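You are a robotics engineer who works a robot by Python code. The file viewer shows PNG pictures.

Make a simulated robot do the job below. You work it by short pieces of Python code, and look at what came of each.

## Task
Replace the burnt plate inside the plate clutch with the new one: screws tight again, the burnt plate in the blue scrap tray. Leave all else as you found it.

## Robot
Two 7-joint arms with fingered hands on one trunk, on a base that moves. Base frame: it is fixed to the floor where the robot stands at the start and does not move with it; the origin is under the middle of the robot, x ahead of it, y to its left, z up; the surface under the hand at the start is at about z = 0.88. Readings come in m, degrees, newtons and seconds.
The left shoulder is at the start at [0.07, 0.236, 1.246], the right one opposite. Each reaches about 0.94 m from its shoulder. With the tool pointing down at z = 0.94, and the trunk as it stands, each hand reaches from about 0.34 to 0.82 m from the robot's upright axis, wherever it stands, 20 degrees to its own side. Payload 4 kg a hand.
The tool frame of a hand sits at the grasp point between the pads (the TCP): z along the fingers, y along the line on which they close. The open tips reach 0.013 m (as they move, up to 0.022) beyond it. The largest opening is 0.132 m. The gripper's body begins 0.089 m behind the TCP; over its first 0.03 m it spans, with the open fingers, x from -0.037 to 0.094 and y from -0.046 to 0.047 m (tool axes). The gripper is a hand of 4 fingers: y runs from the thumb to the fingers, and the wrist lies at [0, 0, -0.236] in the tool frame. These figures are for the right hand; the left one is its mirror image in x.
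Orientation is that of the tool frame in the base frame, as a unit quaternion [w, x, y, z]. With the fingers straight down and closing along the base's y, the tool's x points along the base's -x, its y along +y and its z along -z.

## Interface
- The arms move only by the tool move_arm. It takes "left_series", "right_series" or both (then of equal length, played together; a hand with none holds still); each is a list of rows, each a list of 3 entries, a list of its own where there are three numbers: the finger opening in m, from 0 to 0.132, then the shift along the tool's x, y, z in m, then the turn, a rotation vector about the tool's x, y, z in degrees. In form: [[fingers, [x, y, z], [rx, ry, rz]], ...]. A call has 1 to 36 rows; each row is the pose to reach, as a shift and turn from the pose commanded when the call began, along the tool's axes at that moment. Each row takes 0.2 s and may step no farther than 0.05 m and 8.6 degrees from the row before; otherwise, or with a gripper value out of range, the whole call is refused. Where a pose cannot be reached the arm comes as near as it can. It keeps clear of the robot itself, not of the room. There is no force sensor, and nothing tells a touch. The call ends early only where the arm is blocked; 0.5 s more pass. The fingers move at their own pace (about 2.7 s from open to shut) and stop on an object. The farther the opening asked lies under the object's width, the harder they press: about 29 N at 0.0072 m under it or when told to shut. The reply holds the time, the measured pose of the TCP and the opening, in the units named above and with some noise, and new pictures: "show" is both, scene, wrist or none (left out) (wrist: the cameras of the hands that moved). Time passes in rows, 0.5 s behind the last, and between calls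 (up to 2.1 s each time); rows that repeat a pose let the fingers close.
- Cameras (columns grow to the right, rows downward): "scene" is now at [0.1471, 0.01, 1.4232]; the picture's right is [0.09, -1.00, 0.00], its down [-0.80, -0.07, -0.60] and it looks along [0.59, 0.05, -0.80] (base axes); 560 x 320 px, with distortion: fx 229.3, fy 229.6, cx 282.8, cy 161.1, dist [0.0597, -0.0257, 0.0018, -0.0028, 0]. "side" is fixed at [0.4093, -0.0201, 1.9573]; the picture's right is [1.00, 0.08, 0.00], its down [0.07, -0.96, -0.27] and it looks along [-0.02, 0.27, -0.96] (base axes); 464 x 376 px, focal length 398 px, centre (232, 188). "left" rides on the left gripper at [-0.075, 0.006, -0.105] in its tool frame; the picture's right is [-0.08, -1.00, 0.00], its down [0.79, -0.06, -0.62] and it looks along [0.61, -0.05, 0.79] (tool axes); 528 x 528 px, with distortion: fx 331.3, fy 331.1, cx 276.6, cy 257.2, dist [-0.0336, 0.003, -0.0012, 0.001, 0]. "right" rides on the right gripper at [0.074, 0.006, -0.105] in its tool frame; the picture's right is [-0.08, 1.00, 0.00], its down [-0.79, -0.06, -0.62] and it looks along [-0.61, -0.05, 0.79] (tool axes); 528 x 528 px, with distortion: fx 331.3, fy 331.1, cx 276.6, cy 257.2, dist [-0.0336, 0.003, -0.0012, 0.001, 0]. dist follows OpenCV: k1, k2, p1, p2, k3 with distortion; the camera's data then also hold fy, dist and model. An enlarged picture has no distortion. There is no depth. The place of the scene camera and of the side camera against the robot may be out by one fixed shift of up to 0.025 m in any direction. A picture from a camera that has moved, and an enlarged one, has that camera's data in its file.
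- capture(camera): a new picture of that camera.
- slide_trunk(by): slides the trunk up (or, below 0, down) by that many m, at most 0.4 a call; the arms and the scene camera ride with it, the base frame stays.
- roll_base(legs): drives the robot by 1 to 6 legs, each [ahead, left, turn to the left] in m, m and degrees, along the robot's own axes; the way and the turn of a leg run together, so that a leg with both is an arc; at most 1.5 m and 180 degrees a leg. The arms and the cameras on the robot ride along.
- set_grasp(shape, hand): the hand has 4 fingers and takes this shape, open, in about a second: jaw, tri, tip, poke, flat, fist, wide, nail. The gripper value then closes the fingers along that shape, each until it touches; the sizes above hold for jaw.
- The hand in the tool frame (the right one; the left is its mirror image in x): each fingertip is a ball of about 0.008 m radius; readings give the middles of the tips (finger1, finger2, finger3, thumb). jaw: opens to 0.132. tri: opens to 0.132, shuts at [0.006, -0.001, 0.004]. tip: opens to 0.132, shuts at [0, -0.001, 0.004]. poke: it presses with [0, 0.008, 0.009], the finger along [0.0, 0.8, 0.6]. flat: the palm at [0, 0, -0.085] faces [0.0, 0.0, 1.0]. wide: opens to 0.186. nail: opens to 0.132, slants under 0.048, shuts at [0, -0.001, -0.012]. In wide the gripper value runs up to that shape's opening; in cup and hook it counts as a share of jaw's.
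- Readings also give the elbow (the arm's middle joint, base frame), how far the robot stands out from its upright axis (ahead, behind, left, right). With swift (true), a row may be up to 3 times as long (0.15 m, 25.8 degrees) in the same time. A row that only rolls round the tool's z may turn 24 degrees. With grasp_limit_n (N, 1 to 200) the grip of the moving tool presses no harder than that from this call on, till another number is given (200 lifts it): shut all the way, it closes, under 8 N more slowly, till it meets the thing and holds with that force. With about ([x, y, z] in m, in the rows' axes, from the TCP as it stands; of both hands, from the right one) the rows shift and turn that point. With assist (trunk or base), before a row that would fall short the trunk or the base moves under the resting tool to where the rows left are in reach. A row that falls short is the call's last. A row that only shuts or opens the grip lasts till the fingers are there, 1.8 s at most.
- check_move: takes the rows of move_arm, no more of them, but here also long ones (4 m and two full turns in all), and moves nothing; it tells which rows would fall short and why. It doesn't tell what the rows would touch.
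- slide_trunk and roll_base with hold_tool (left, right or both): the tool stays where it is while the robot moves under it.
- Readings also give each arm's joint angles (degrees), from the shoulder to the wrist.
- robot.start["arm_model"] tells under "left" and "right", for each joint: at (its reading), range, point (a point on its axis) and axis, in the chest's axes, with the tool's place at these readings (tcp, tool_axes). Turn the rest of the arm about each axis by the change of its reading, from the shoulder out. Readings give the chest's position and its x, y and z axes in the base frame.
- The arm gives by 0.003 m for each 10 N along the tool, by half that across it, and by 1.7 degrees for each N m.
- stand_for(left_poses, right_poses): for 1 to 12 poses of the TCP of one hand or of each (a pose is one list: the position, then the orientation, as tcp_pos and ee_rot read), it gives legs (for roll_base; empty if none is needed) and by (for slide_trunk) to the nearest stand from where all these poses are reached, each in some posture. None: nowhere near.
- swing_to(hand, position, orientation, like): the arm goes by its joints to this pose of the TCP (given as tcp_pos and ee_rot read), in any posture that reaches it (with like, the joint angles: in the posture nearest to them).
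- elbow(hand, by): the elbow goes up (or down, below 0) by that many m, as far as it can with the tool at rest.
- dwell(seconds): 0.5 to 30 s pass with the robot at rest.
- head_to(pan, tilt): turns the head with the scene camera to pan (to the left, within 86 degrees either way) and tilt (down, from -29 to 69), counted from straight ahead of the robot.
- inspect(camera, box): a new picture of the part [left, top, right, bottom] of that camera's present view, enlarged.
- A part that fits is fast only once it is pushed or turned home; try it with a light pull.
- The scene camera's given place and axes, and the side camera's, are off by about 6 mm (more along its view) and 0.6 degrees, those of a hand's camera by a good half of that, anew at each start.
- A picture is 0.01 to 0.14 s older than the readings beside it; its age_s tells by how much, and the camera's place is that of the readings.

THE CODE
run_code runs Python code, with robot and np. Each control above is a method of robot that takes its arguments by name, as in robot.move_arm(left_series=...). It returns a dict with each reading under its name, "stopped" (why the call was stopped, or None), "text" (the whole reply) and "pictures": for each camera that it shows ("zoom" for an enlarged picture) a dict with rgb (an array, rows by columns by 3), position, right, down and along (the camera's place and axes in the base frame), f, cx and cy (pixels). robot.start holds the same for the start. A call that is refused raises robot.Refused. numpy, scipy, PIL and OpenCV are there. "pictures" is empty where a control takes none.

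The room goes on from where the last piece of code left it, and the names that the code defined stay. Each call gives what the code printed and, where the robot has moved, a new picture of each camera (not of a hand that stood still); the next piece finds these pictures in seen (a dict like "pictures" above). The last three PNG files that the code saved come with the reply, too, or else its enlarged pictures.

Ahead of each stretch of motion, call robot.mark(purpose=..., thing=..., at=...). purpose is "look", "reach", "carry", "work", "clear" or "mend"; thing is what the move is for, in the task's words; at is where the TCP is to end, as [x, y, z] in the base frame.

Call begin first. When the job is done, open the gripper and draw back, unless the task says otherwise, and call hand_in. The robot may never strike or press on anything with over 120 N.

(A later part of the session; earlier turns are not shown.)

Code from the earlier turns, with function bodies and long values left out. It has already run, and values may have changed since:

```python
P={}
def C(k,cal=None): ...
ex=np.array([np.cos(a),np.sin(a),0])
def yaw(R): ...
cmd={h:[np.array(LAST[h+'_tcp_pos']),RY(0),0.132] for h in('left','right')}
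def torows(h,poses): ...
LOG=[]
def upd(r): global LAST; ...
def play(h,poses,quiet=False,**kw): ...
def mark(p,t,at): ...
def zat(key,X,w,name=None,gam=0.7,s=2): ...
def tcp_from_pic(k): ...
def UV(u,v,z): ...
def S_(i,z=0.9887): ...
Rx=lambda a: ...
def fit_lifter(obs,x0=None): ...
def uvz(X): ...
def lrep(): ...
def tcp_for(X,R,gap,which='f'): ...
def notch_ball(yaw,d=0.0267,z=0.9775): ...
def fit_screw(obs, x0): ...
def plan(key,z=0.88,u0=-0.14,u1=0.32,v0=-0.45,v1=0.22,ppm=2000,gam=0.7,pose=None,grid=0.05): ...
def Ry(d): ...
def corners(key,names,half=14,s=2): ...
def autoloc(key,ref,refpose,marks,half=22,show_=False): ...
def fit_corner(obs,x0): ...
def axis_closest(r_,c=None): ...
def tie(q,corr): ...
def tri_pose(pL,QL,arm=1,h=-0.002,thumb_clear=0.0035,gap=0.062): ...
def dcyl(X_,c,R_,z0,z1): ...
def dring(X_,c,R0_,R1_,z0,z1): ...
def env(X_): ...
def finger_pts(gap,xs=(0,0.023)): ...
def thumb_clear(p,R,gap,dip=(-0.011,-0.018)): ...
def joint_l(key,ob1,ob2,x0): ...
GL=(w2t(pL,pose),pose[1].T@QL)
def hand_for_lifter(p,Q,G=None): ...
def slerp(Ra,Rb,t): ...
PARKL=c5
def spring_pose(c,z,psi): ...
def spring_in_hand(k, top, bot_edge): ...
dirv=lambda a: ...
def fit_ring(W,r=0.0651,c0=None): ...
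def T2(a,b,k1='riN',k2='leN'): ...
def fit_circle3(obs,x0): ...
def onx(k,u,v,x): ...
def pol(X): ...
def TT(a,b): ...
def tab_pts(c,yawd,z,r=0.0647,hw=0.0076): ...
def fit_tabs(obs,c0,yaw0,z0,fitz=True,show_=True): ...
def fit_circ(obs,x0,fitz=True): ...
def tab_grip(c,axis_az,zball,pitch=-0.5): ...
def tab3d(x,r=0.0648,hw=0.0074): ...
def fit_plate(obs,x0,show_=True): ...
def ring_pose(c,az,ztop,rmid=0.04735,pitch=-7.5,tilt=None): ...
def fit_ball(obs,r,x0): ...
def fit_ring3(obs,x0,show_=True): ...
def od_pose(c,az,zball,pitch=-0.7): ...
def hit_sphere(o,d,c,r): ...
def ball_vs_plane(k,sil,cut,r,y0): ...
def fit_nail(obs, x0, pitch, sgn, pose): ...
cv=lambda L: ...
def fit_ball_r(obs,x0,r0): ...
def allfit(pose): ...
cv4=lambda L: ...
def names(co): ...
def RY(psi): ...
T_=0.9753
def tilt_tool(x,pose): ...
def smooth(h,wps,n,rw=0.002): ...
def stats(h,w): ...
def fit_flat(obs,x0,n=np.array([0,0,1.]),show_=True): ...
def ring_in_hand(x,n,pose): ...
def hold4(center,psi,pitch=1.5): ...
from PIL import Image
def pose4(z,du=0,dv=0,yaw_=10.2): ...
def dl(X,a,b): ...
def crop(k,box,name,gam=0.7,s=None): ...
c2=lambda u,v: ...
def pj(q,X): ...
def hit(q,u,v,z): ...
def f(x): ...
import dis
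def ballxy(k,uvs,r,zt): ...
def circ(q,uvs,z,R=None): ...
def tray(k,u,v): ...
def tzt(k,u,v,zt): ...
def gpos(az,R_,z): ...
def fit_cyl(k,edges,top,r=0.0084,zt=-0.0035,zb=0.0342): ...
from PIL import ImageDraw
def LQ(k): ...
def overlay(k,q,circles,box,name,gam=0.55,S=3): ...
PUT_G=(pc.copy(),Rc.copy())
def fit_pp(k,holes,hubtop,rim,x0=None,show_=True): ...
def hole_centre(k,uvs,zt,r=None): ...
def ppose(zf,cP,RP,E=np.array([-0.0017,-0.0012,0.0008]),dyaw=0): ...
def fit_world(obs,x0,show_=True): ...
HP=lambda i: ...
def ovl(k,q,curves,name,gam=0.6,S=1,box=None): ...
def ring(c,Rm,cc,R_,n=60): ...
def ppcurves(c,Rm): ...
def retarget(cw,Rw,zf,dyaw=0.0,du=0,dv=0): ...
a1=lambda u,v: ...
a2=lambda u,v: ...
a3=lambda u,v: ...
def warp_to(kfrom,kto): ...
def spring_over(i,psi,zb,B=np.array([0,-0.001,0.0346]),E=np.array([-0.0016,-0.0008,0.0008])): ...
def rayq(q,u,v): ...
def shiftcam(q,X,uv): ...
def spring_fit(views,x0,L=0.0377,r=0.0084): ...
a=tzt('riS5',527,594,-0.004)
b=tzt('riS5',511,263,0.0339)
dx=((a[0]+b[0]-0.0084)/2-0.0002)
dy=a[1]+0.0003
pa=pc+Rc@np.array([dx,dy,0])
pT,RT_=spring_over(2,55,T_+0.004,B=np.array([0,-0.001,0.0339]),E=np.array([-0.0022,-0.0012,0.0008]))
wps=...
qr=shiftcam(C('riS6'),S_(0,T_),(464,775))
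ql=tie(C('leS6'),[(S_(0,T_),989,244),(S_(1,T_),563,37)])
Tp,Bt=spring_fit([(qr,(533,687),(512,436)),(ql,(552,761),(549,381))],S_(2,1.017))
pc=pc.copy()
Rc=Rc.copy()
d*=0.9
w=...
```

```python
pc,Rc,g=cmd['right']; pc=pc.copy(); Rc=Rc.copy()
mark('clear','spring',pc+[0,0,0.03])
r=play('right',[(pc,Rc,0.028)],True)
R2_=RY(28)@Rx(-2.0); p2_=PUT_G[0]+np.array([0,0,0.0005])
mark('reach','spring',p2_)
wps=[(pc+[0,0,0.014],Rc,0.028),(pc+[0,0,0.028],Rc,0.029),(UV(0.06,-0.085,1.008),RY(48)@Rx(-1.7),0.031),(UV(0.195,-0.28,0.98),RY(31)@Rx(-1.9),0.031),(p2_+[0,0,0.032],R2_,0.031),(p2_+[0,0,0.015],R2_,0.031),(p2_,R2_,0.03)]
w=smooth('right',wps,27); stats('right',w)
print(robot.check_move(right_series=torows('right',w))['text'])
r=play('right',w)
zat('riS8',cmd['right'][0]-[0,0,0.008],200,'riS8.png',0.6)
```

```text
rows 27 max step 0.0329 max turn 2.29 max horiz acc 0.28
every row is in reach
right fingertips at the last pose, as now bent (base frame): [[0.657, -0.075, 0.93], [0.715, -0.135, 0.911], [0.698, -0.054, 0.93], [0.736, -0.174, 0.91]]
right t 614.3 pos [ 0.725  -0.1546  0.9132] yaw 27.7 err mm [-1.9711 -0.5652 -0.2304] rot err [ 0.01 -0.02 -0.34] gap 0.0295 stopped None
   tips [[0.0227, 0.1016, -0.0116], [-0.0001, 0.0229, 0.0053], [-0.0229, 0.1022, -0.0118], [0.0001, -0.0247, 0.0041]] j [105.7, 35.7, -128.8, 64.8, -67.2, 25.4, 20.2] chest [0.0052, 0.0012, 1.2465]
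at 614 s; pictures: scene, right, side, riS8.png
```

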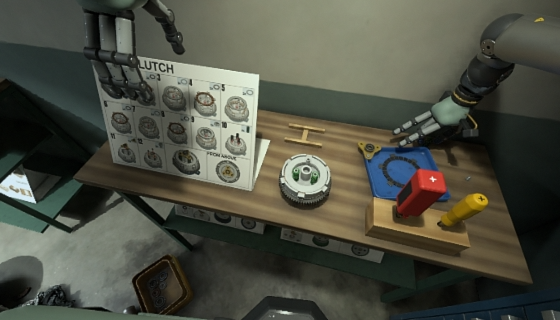

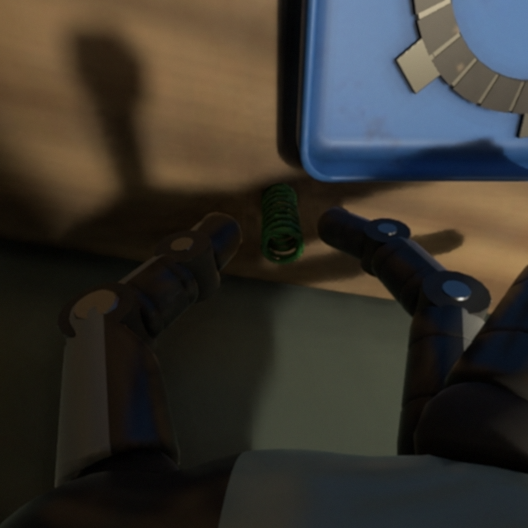

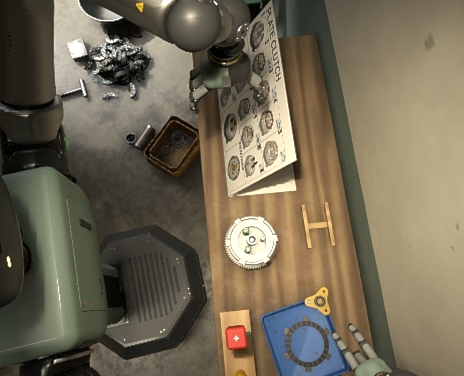

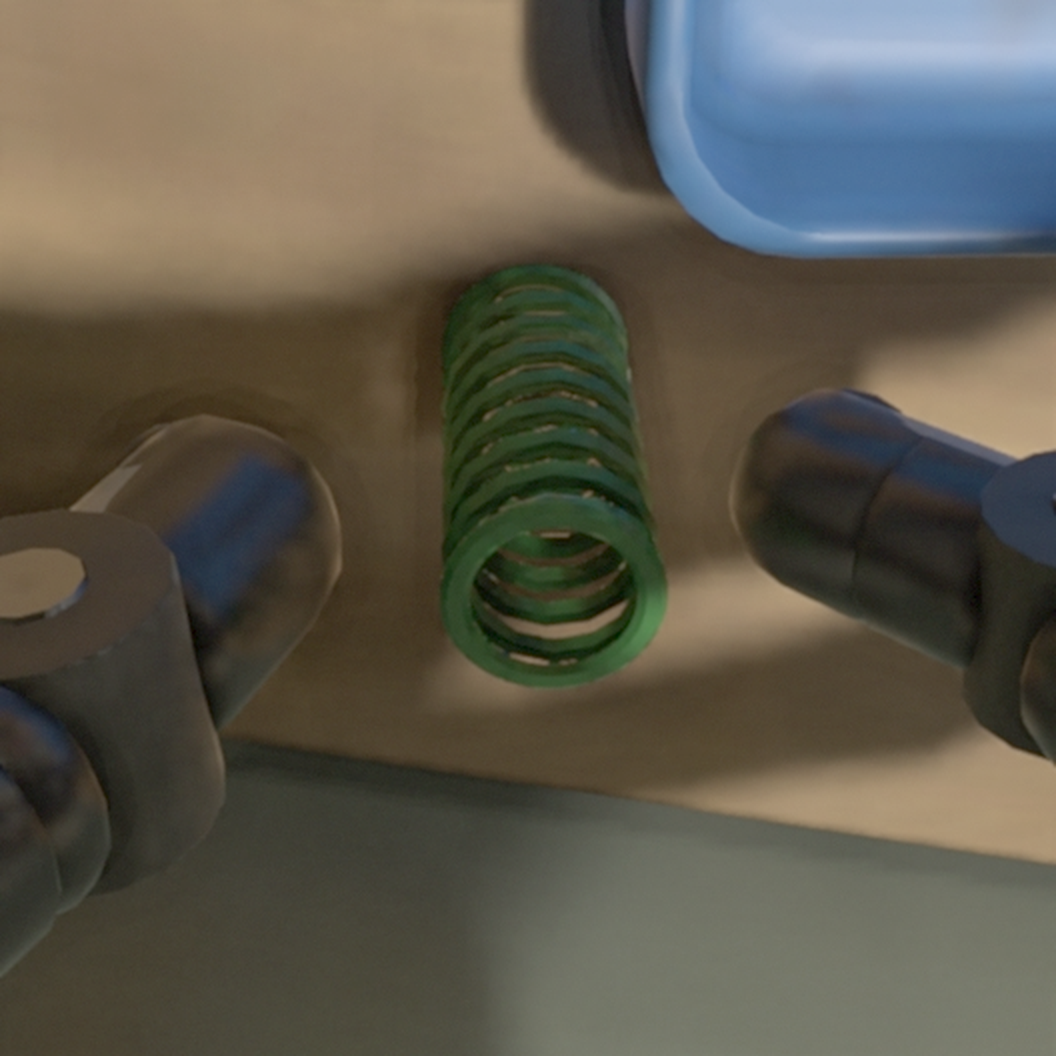

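```python
a=tzt('riS8',554,598,-0.0038); b=tzt('riS8',536,264,0.0341); print((a*1000).round(1),(b*1000).round(1), np.linalg.norm(tzt('riS8',441,603,-0.0038)-tzt('riS8',667,593,-0.0038)))
pc,Rc,g=cmd['right']; pc=pc.copy(); Rc=Rc.copy()
dx=((a[0]+b[0]-0.0084)/2-0.0002); dy=a[1]+0.0003
assert abs(dx)<0.003 and abs(dy)<0.003
pa=pc+Rc@np.array([dx,dy,0])
r=play('right',[(pa,Rc,0.03)]+[(pa,Rc,0.008)]*4,True,grasp_limit_n=3)
pT,RT_=spring_over(0,30,T_+0.004,B=np.array([0,-0.001,0.0341]),E=np.array([-0.0014,-0.0010,0.0008]))
wps=[(pa+[0,0,0.025],Rc,0.008),(UV(0.20,-0.28,0.98),Rc,0.008),(UV(0.085,-0.085,1.024),RT_,0.008),(pT+[0,0,0.006],RT_,0.008),(pT,RT_,0.008)]
w=smooth('right',wps,25); stats('right',w)
for p,R,g in w: print(uvz(p).round(0),end=' ')
print(robot.check_move(right_series=torows('right',w))['text'])
mark('carry','spring',pT-[0,0,0.04])
r=play('right',w)
zat('riS9',S_(0,0.99),300,'riS9.png',0.7)
zat('leS9',S_(0,0.985)-0.012*ex,80,'leS9.png',0.7)
zat('scS9',S_(0,0.99),50,'scS9.png',0.7)
```

```text
[-1.9  1.1 -3.8] [ 6.8  0.5 34.1] 0.016591232284005716
rows 25 max step 0.0333 max turn 0.28 max horiz acc 0.26
[ 233. -333.  914.] [ 233. -333.  917.] [ 233. -333.  923.] [ 233. -333.  932.] [ 233. -333.  941.] [ 230. -327.  952.] [ 220. -313.  964.] [ 207. -292.  975.] [ 194. -271.  984.] [ 181. -248.  992.] [ 166. -223. 1000.] [ 150. -195. 1008.] [ 134. -167. 1015.] [ 118. -139. 1020.] [ 102. -112. 1023.] [  87.  -88. 1024.] [  71.  -63. 1024.] [  54.  -38. 1023.] [  41.  -18. 1022.] [  34.   -7. 1021.] [  30.   -1. 1020.] [  29.    1. 1019.] [  28.    1. 1017.] [  28.    1. 1014.] [  28.    1. 1013.] every row is in reach
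right fingertips at the last pose, as now bent (base frame): [[0.399, 0.213, 1.023], [0.46, 0.154, 1.009], [0.441, 0.233, 1.022], [0.475, 0.128, 1.009]]
right t 622.0 pos [0.4672 0.1424 1.0131] yaw 30.1 err mm [-1.3487  0.9962  0.4856] rot err [ 0.12 -0.01  0.13] gap 0.0119 stopped None
   tips [[0.0233, 0.0907, -0.0028], [0.001, 0.0143, 0.0048], [-0.0235, 0.0902, -0.0046], [-0.0001, -0.0165, 0.0037]] j [116.5, 13.0, -109.4, 101.9, -69.6, 22.8, 77.0] chest [0.0022, 0.0036, 1.2474]
at 622 s; pictures: scene, right, side, riS9.png, leS9.png, scS9.png
```

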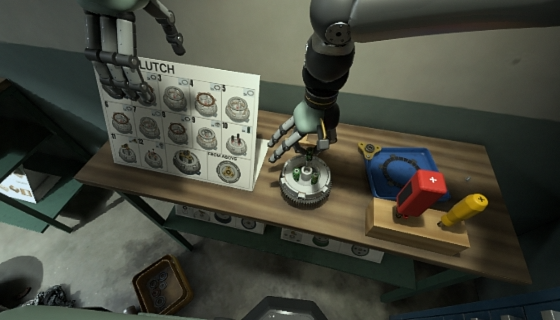

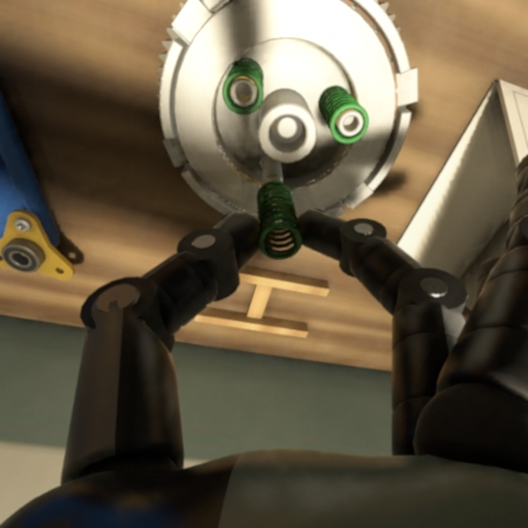

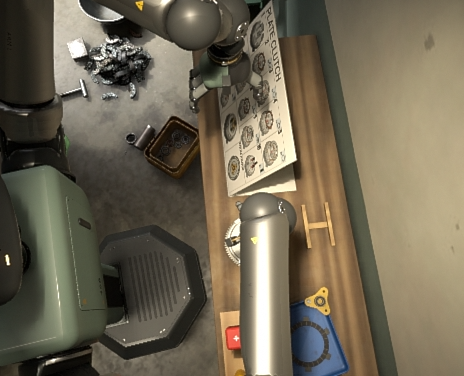

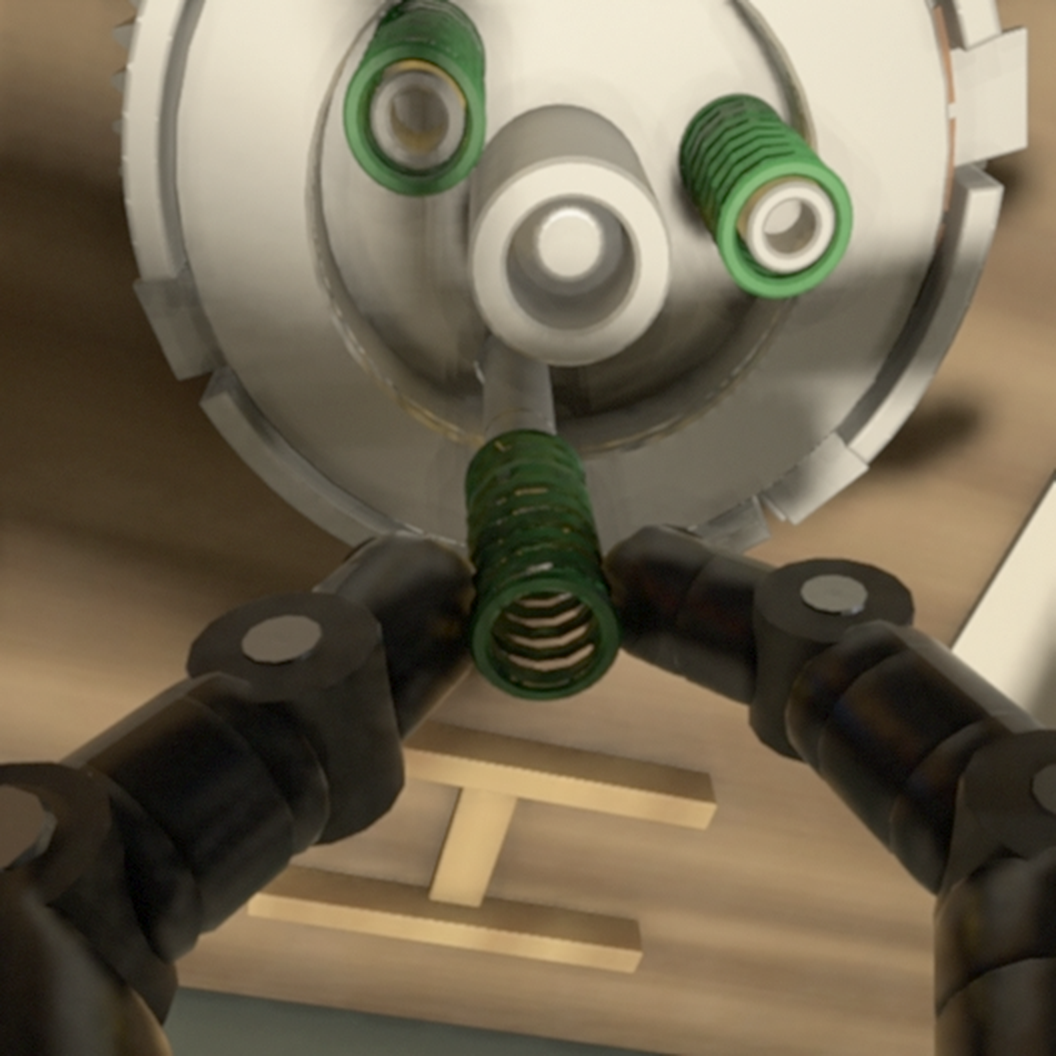

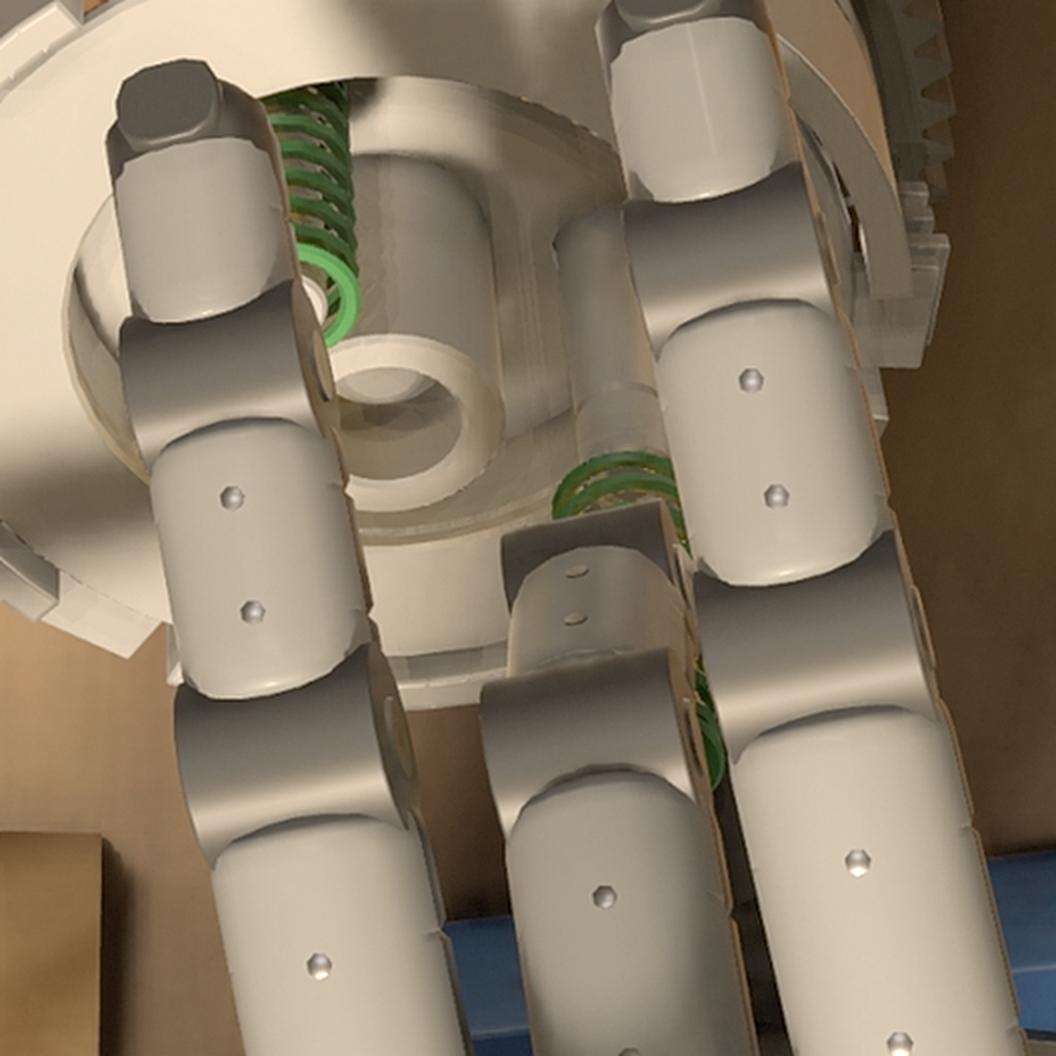

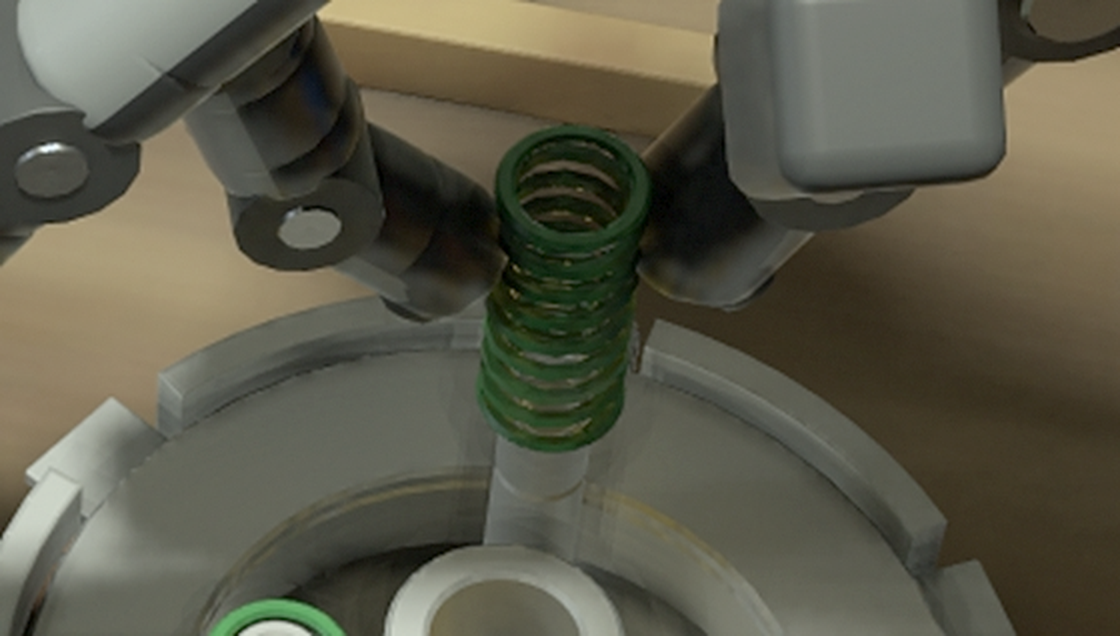

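```python
qr=tie(C('riS9'),[(S_(2,T_),418,114),(S_(1,T_),790,226)])
a=tzt('riS9',524,430,0.0341)-[0.0084,0,0]; pose=tcp_from_pic('riS9'); Bt=pose[0]+pose[1]@a+(qr['position']-C('riS9')['position']); print(uvz(Bt)-uvz(S_(0,T_)))
pc,Rc,g=cmd['right']; pc=pc.copy(); Rc=Rc.copy()
d=S_(0,0)-Bt; d[2]=0; d*=0.5
w=[(pc+d*min(1,i/2+0.5)+np.array([0,0,-dz]),Rc,0.008) for i,dz in enumerate([0.0005,0.002,0.0045,0.008,0.013,0.02,0.027,0.033,0.038,0.0407,0.0412])]
r=play('right',w)
zat('scS10',S_(0,0.97),50,'scS10.png',0.7)
```

```text
tie mm [0.85 1.17] [-0.4  0.9  0.5 -0.9]
[0.1 1.1 4.2]
right t 624.6 pos [0.4691 0.1421 0.9721] yaw 30.1 err mm [0.4952 1.2402 0.6856] rot err [ 0.12 -0.01  0.13] gap 0.0105 stopped None
   tips [[0.0233, 0.0907, -0.0028], [-0.0001, 0.0132, 0.0053], [-0.0235, 0.0902, -0.0046], [0.0003, -0.0159, 0.0038]] j [112.3, 12.7, -111.4, 101.9, -67.6, 18.1, 77.0] chest [0.0022, 0.0036, 1.2474]
at 625 s; pictures: scene, right, side, scS10.png
```

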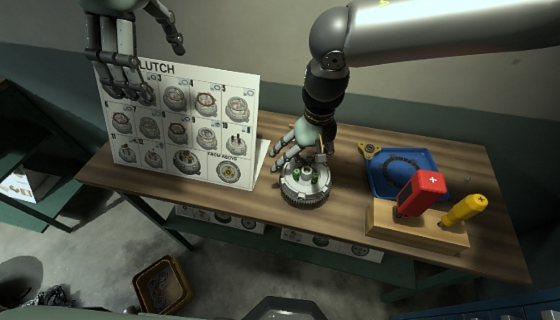

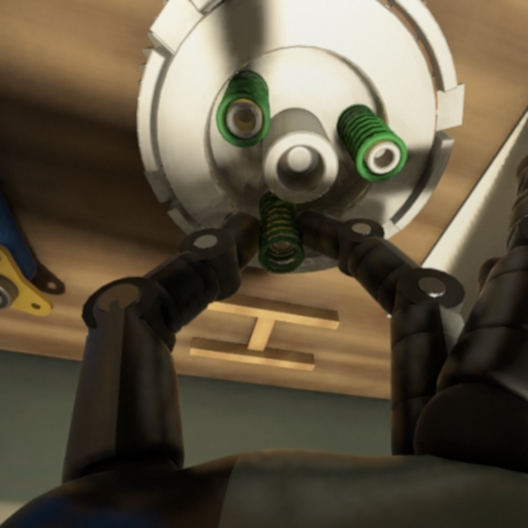

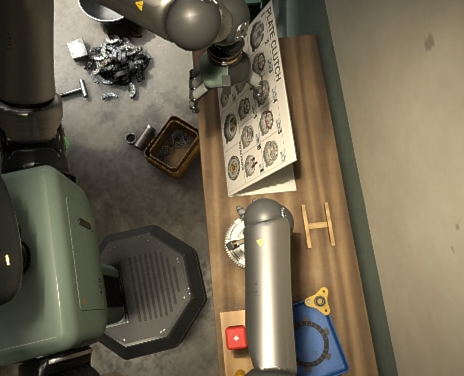

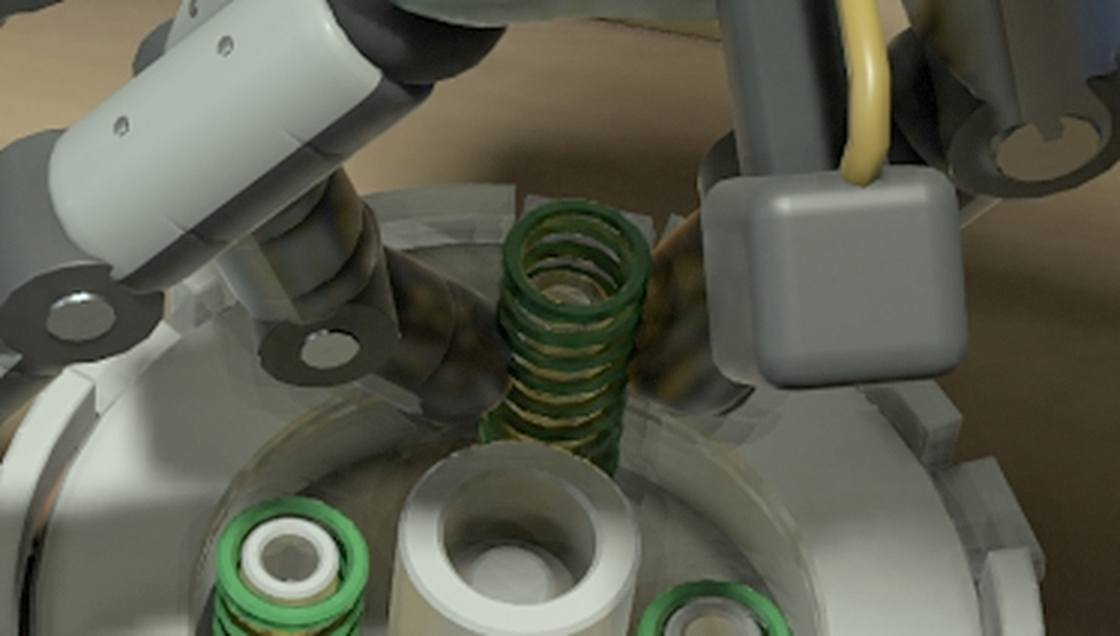

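```python
pc,Rc,g=cmd['right']; pc=pc.copy(); Rc=Rc.copy()
mark('mend','spring',pc-0.0026*ex)
pa=pc-0.0026*ex+[0,0,0.0006]
w=[(pc*0.5+pa*0.5,Rc,0.008),(pa,Rc,0.008),(pa+[0,0,-0.0015],Rc,0.008),(pa+[0,0,-0.003],Rc,0.008),(pa+[0,0,-0.003],Rc,0.028),(pa+[0,0,-0.003],Rc,0.028)]
r=play('right',w)
zat('scS11',S_(0,0.97),50,'scS11.png',0.7)
```

```text
right t 627.0 pos [0.467  0.1404 0.9691] yaw 30.1 err mm [ 0.9557 -0.0083  0.0856] rot err [ 0.12 -0.01  0.13] gap 0.0255 stopped None
   tips [[0.0231, 0.1015, -0.0121], [0.0004, 0.0207, 0.0058], [-0.0231, 0.103, -0.0116], [0.0, -0.0226, 0.0047]] j [112.0, 12.7, -111.3, 102.3, -67.5, 17.7, 77.4] chest [0.0022, 0.0036, 1.2474]
at 627 s; pictures: scene, right, side, scS11.png
```

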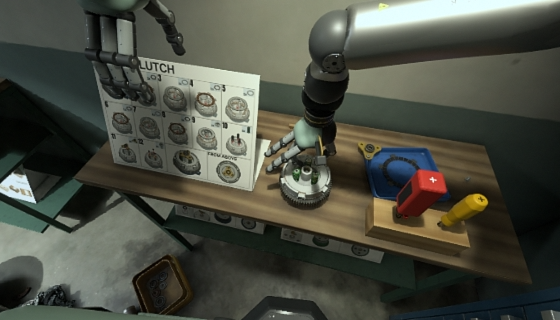

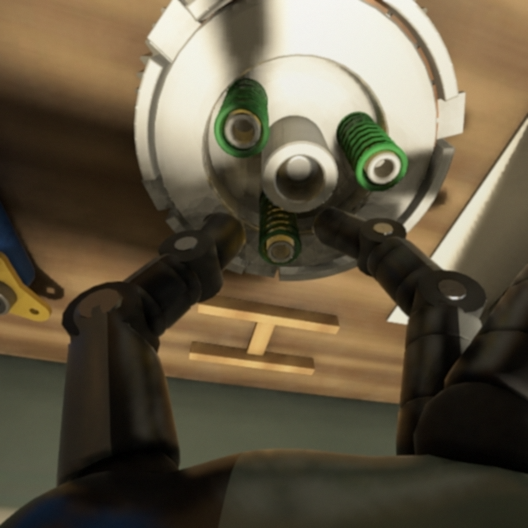

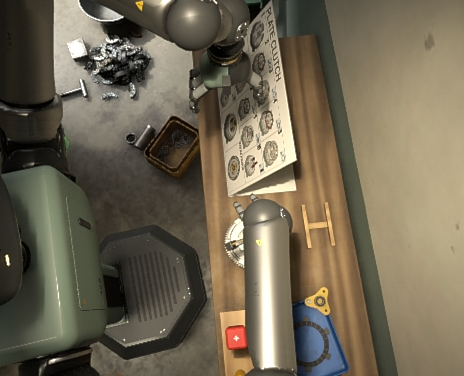

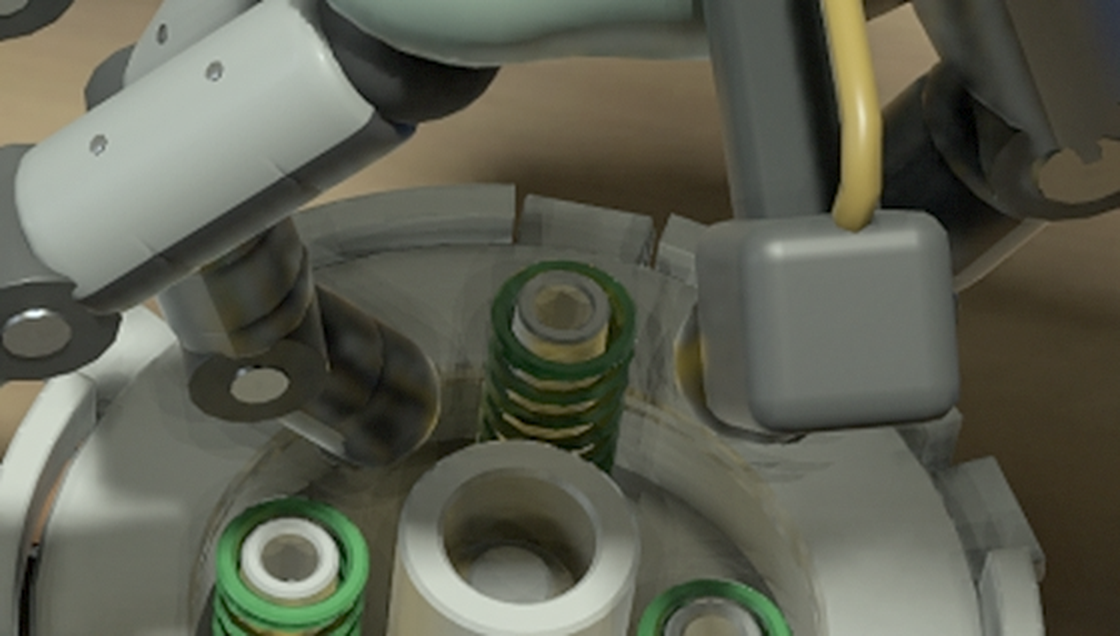

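```python
print('GL',GL); print('PARKL',PARKL)
dis.dis(hand_for_lifter)
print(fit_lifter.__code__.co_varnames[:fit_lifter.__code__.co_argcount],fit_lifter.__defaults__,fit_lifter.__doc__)
print([k for k in P if k.startswith('ri_h') or k.startswith('ri_i')])
for e in LOG:
    pass
print(type(LOG),len(LOG), LOG[-1] if len(str(LOG[-1]))<1500 else str(LOG[-1])[:1500])
```

```text
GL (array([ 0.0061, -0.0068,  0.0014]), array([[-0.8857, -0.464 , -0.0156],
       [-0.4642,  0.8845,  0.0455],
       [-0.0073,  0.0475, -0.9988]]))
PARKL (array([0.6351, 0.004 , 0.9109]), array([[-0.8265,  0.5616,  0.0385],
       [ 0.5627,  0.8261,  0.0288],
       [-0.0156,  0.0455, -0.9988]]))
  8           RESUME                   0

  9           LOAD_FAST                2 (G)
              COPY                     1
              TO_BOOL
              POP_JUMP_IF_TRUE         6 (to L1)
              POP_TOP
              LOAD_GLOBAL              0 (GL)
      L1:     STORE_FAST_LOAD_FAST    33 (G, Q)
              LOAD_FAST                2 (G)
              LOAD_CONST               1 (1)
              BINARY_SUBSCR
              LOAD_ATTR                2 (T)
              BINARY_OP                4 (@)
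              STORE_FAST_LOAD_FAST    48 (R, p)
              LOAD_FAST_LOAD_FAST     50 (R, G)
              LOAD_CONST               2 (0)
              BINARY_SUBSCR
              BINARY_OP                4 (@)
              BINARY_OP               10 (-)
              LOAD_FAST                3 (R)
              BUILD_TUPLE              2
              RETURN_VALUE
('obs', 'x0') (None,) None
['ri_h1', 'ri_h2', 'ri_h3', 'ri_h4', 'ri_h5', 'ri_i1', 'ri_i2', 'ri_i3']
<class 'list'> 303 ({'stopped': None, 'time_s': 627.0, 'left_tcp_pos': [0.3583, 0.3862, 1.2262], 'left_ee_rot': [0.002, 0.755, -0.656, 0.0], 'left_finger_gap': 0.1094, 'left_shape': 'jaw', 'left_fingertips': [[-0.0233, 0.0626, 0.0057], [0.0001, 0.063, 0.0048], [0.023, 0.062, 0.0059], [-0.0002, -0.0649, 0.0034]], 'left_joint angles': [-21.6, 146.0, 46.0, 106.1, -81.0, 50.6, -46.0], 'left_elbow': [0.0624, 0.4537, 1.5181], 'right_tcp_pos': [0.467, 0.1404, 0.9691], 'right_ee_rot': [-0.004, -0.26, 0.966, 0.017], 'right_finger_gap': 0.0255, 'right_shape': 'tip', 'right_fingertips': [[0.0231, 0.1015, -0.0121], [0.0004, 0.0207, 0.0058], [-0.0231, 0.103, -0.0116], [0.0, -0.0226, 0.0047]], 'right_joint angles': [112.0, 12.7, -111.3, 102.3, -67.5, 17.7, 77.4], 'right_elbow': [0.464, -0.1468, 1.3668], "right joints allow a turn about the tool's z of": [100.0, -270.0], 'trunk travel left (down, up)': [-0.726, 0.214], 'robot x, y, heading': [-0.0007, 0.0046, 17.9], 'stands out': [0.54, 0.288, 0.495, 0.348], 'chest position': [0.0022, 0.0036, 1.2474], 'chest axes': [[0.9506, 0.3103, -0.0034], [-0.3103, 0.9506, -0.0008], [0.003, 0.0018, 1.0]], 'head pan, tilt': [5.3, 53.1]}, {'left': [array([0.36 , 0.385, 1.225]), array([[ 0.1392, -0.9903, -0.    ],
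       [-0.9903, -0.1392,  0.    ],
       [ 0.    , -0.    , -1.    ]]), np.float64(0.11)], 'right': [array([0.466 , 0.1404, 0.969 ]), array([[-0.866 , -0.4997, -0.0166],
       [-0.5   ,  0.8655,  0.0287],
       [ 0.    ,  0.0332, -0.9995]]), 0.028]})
at 627 s; pictures: none, as the robot has not moved
```

```python
for i,(e,c_) in enumerate(LOG):
    if e['right_shape']=='tri' and i>0:
        print(i,e['time_s'],np.round(c_['right'][0],4),round(yaw(c_['right'][1]),1),c_['right'][2],e['right_finger_gap'],e['right_fingertips'])
sheet=Image.new('RGB',(1056,1056))
for i,k in enumerate(['ri_h4','ri_h5','ri_i2','ri_i3']):
    im=Image.fromarray((255*(P[k]['rgb']/255.)**0.6).astype(np.uint8)); ImageDraw.Draw(im).text((4,4),k,fill='red'); sheet.paste(im,(528*(i%2),528*(i//2)))
sheet.save('sheet.png')
```

```text
133 250.1 [0.4551 0.1515 1.0185] 11.0 0.06 0.127 [[0.0227, 0.0749, 0.0053], [0.0001, 0.0732, 0.0047], [-0.0228, 0.0999, -0.0107], [0.0002, -0.0718, 0.0052]]
134 252.4 [0.3845 0.1507 0.9836] 44.8 0.062 0.0626 [[0.0231, 0.038, 0.0055], [0.0003, 0.0385, 0.0048], [-0.0235, 0.0981, -0.008], [-0.0003, -0.0418, 0.004]]
135 254.0 [0.3956 0.1555 0.9715] 41.8 0.057 0.0567 [[0.0233, 0.0368, 0.0046], [-0.0002, 0.0361, 0.0055], [-0.0221, 0.1002, -0.0099], [-0.0007, -0.0391, 0.0029]]
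136 256.4 [0.3941 0.1539 0.97  ] 45.0 0.036 0.0435 [[0.0227, 0.0303, 0.005], [0.0004, 0.028, 0.0055], [-0.0233, 0.082, 0.0022], [0.0001, -0.0321, 0.0029]]
137 257.3 [0.3941 0.1539 0.978 ] 45.0 0.036 0.0435 [[0.0227, 0.0303, 0.005], [0.0004, 0.028, 0.0055], [-0.0233, 0.0778, 0.0027], [0.0001, -0.0321, 0.0029]]
138 262.1 [0.6329 0.0022 0.9229] -34.2 0.036 0.0433 [[0.0228, 0.0289, 0.0061], [0.0004, 0.028, 0.0055], [-0.0233, 0.0778, 0.0027], [0.0001, -0.0321, 0.0029]]
139 263.1 [0.6351 0.004  0.9109] -34.2 0.036 0.0433 [[0.0228, 0.0289, 0.0061], [0.0004, 0.028, 0.0055], [-0.0233, 0.0778, 0.0027], [0.0001, -0.0321, 0.0029]]
140 265.6 [0.6351 0.004  0.9129] -34.2 0.066 0.065 [[0.0231, 0.0415, 0.0056], [0.0002, 0.0409, 0.0054], [-0.0234, 0.0997, -0.0106], [-0.0002, -0.0419, 0.0038]]
141 266.7 [0.6351 0.004  0.9509] -34.2 0.08 0.0782 [[0.0232, 0.0482, 0.0048], [-0.0005, 0.048, 0.0054], [-0.0234, 0.0997, -0.0106], [-0.0001, -0.0477, 0.0045]]
172 324.5 [ 0.6678 -0.253   0.9615] 100.0 0.132 0.1319 [[0.0232, 0.0753, 0.0047], [0.0001, 0.0733, 0.0061], [-0.0232, 0.1005, -0.0102], [0.0006, -0.0742, 0.005]]
173 328.2 [0.4413 0.1427 0.9671] 96.2 0.132 0.1316 [[0.0232, 0.0753, 0.0047], [0.0006, 0.0746, 0.0046], [-0.0232, 0.1005, -0.0102], [-0.0002, -0.0764, 0.0025]]
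174 329.5 [0.4417 0.1425 0.9456] 96.2 0.132 0.1316 [[0.0232, 0.0753, 0.0047], [0.0006, 0.0746, 0.0046], [-0.0232, 0.1005, -0.0102], [-0.0002, -0.0764, 0.0025]]
175 331.6 [0.4404 0.1445 0.9456] 96.2 0.12 0.1288 [[0.0234, 0.0698, 0.0057], [0.0002, 0.0698, 0.0059], [-0.0226, 0.0793, 0.0025], [-0.0008, -0.0718, 0.004]]
176 332.8 [0.4404 0.1445 0.9626] 96.2 0.12 0.1268 [[0.0227, 0.0661, 0.0076], [0.0, 0.0664, 0.0071], [-0.0226, 0.0771, 0.0043], [-0.0001, -0.0681, 0.0044]]
177 334.8 [0.4404 0.1445 0.9496] 96.2 0.132 0.1319 [[0.0232, 0.0714, 0.0059], [-0.0002, 0.0715, 0.0058], [-0.0226, 0.0921, -0.0036], [0.0001, -0.0736, 0.0035]]
at 627 s; pictures: sheet.png
```

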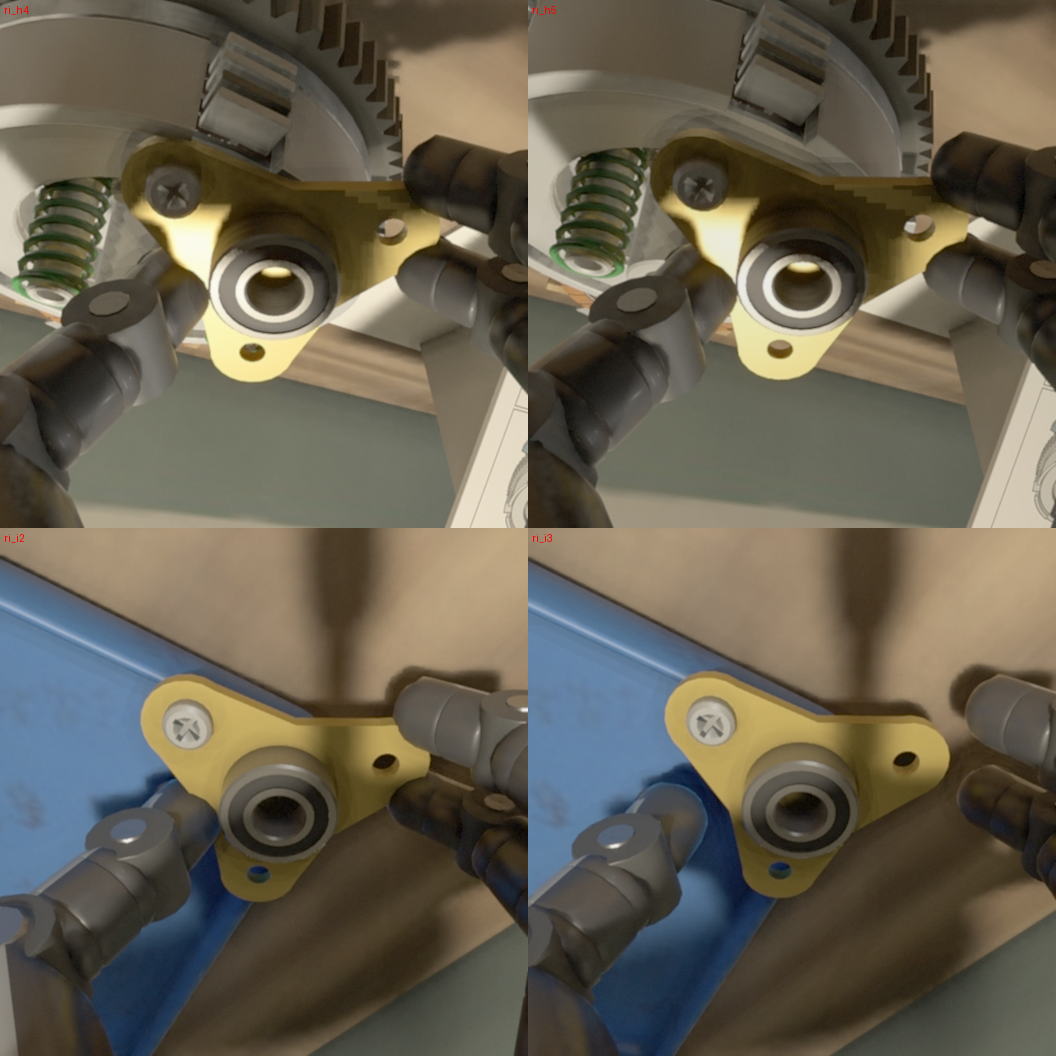

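```python
pc,Rc,g=cmd['right']; pc=pc.copy(); Rc=Rc.copy()
mark('clear','spring',pc+[0,0,0.035])
r=play('right',smooth('right',[(pc+[0.004,-0.003,0.036],Rc,0.028)],6) if False else [(pc+np.array([0,0,dz]),Rc,0.028) for dz in [0.003,0.01,0.019,0.028,0.034,0.036]],True)
r=robot.set_grasp(shape='tri',hand='right'); cmd['right'][2]=0.132; upd(r)
pL=PARKL[0]+[0,0,0.002]; RLf=PARKL[1]
mark('reach','lifter',pL)
wps=[(UV(0.10,-0.085,0.99),RY(0)@Rx(-2),0.10),(pL+[0,0,0.035],RLf,0.068),(pL+[0,0,0.017],RLf,0.068)]
w=smooth('right',wps,18); stats('right',w)
print(robot.check_move(right_series=torows('right',w))['text'])
r=play('right',w)
zat('riL1',UV(0.156,-0.165,0.907),260,'riL1.png',0.7)
zat('leL1',UV(0.156,-0.165,0.91),66,'leL1.png',0.7)
zat('leP2',UV(0,0,0.955),100,'leP2.png',0.7)
```

```text
rows 18 max step 0.0299 max turn 7.58 max horiz acc 0.24
every row is in reach
right fingertips at the last pose, as now bent (base frame): [[0.654, 0.075, 0.925], [0.674, 0.064, 0.929], [0.709, 0.075, 0.948], [0.593, -0.056, 0.923]]
right t 633.8 pos [0.6346 0.0016 0.9318] yaw -34.4 err mm [-0.4503 -2.3725  1.9418] rot err [-0.    0.14 -0.21] gap 0.0682 stopped None
   tips [[0.0227, 0.0422, 0.0055], [0.0007, 0.0426, 0.0051], [-0.0229, 0.1016, -0.0118], [0.0003, -0.0437, 0.0038]] j [106.1, 29.3, -116.9, 86.4, -69.8, 13.5, 109.2] chest [0.0039, 0.0017, 1.2453]
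at 634 s; pictures: scene, right, side, riL1.png, leL1.png, leP2.png
```

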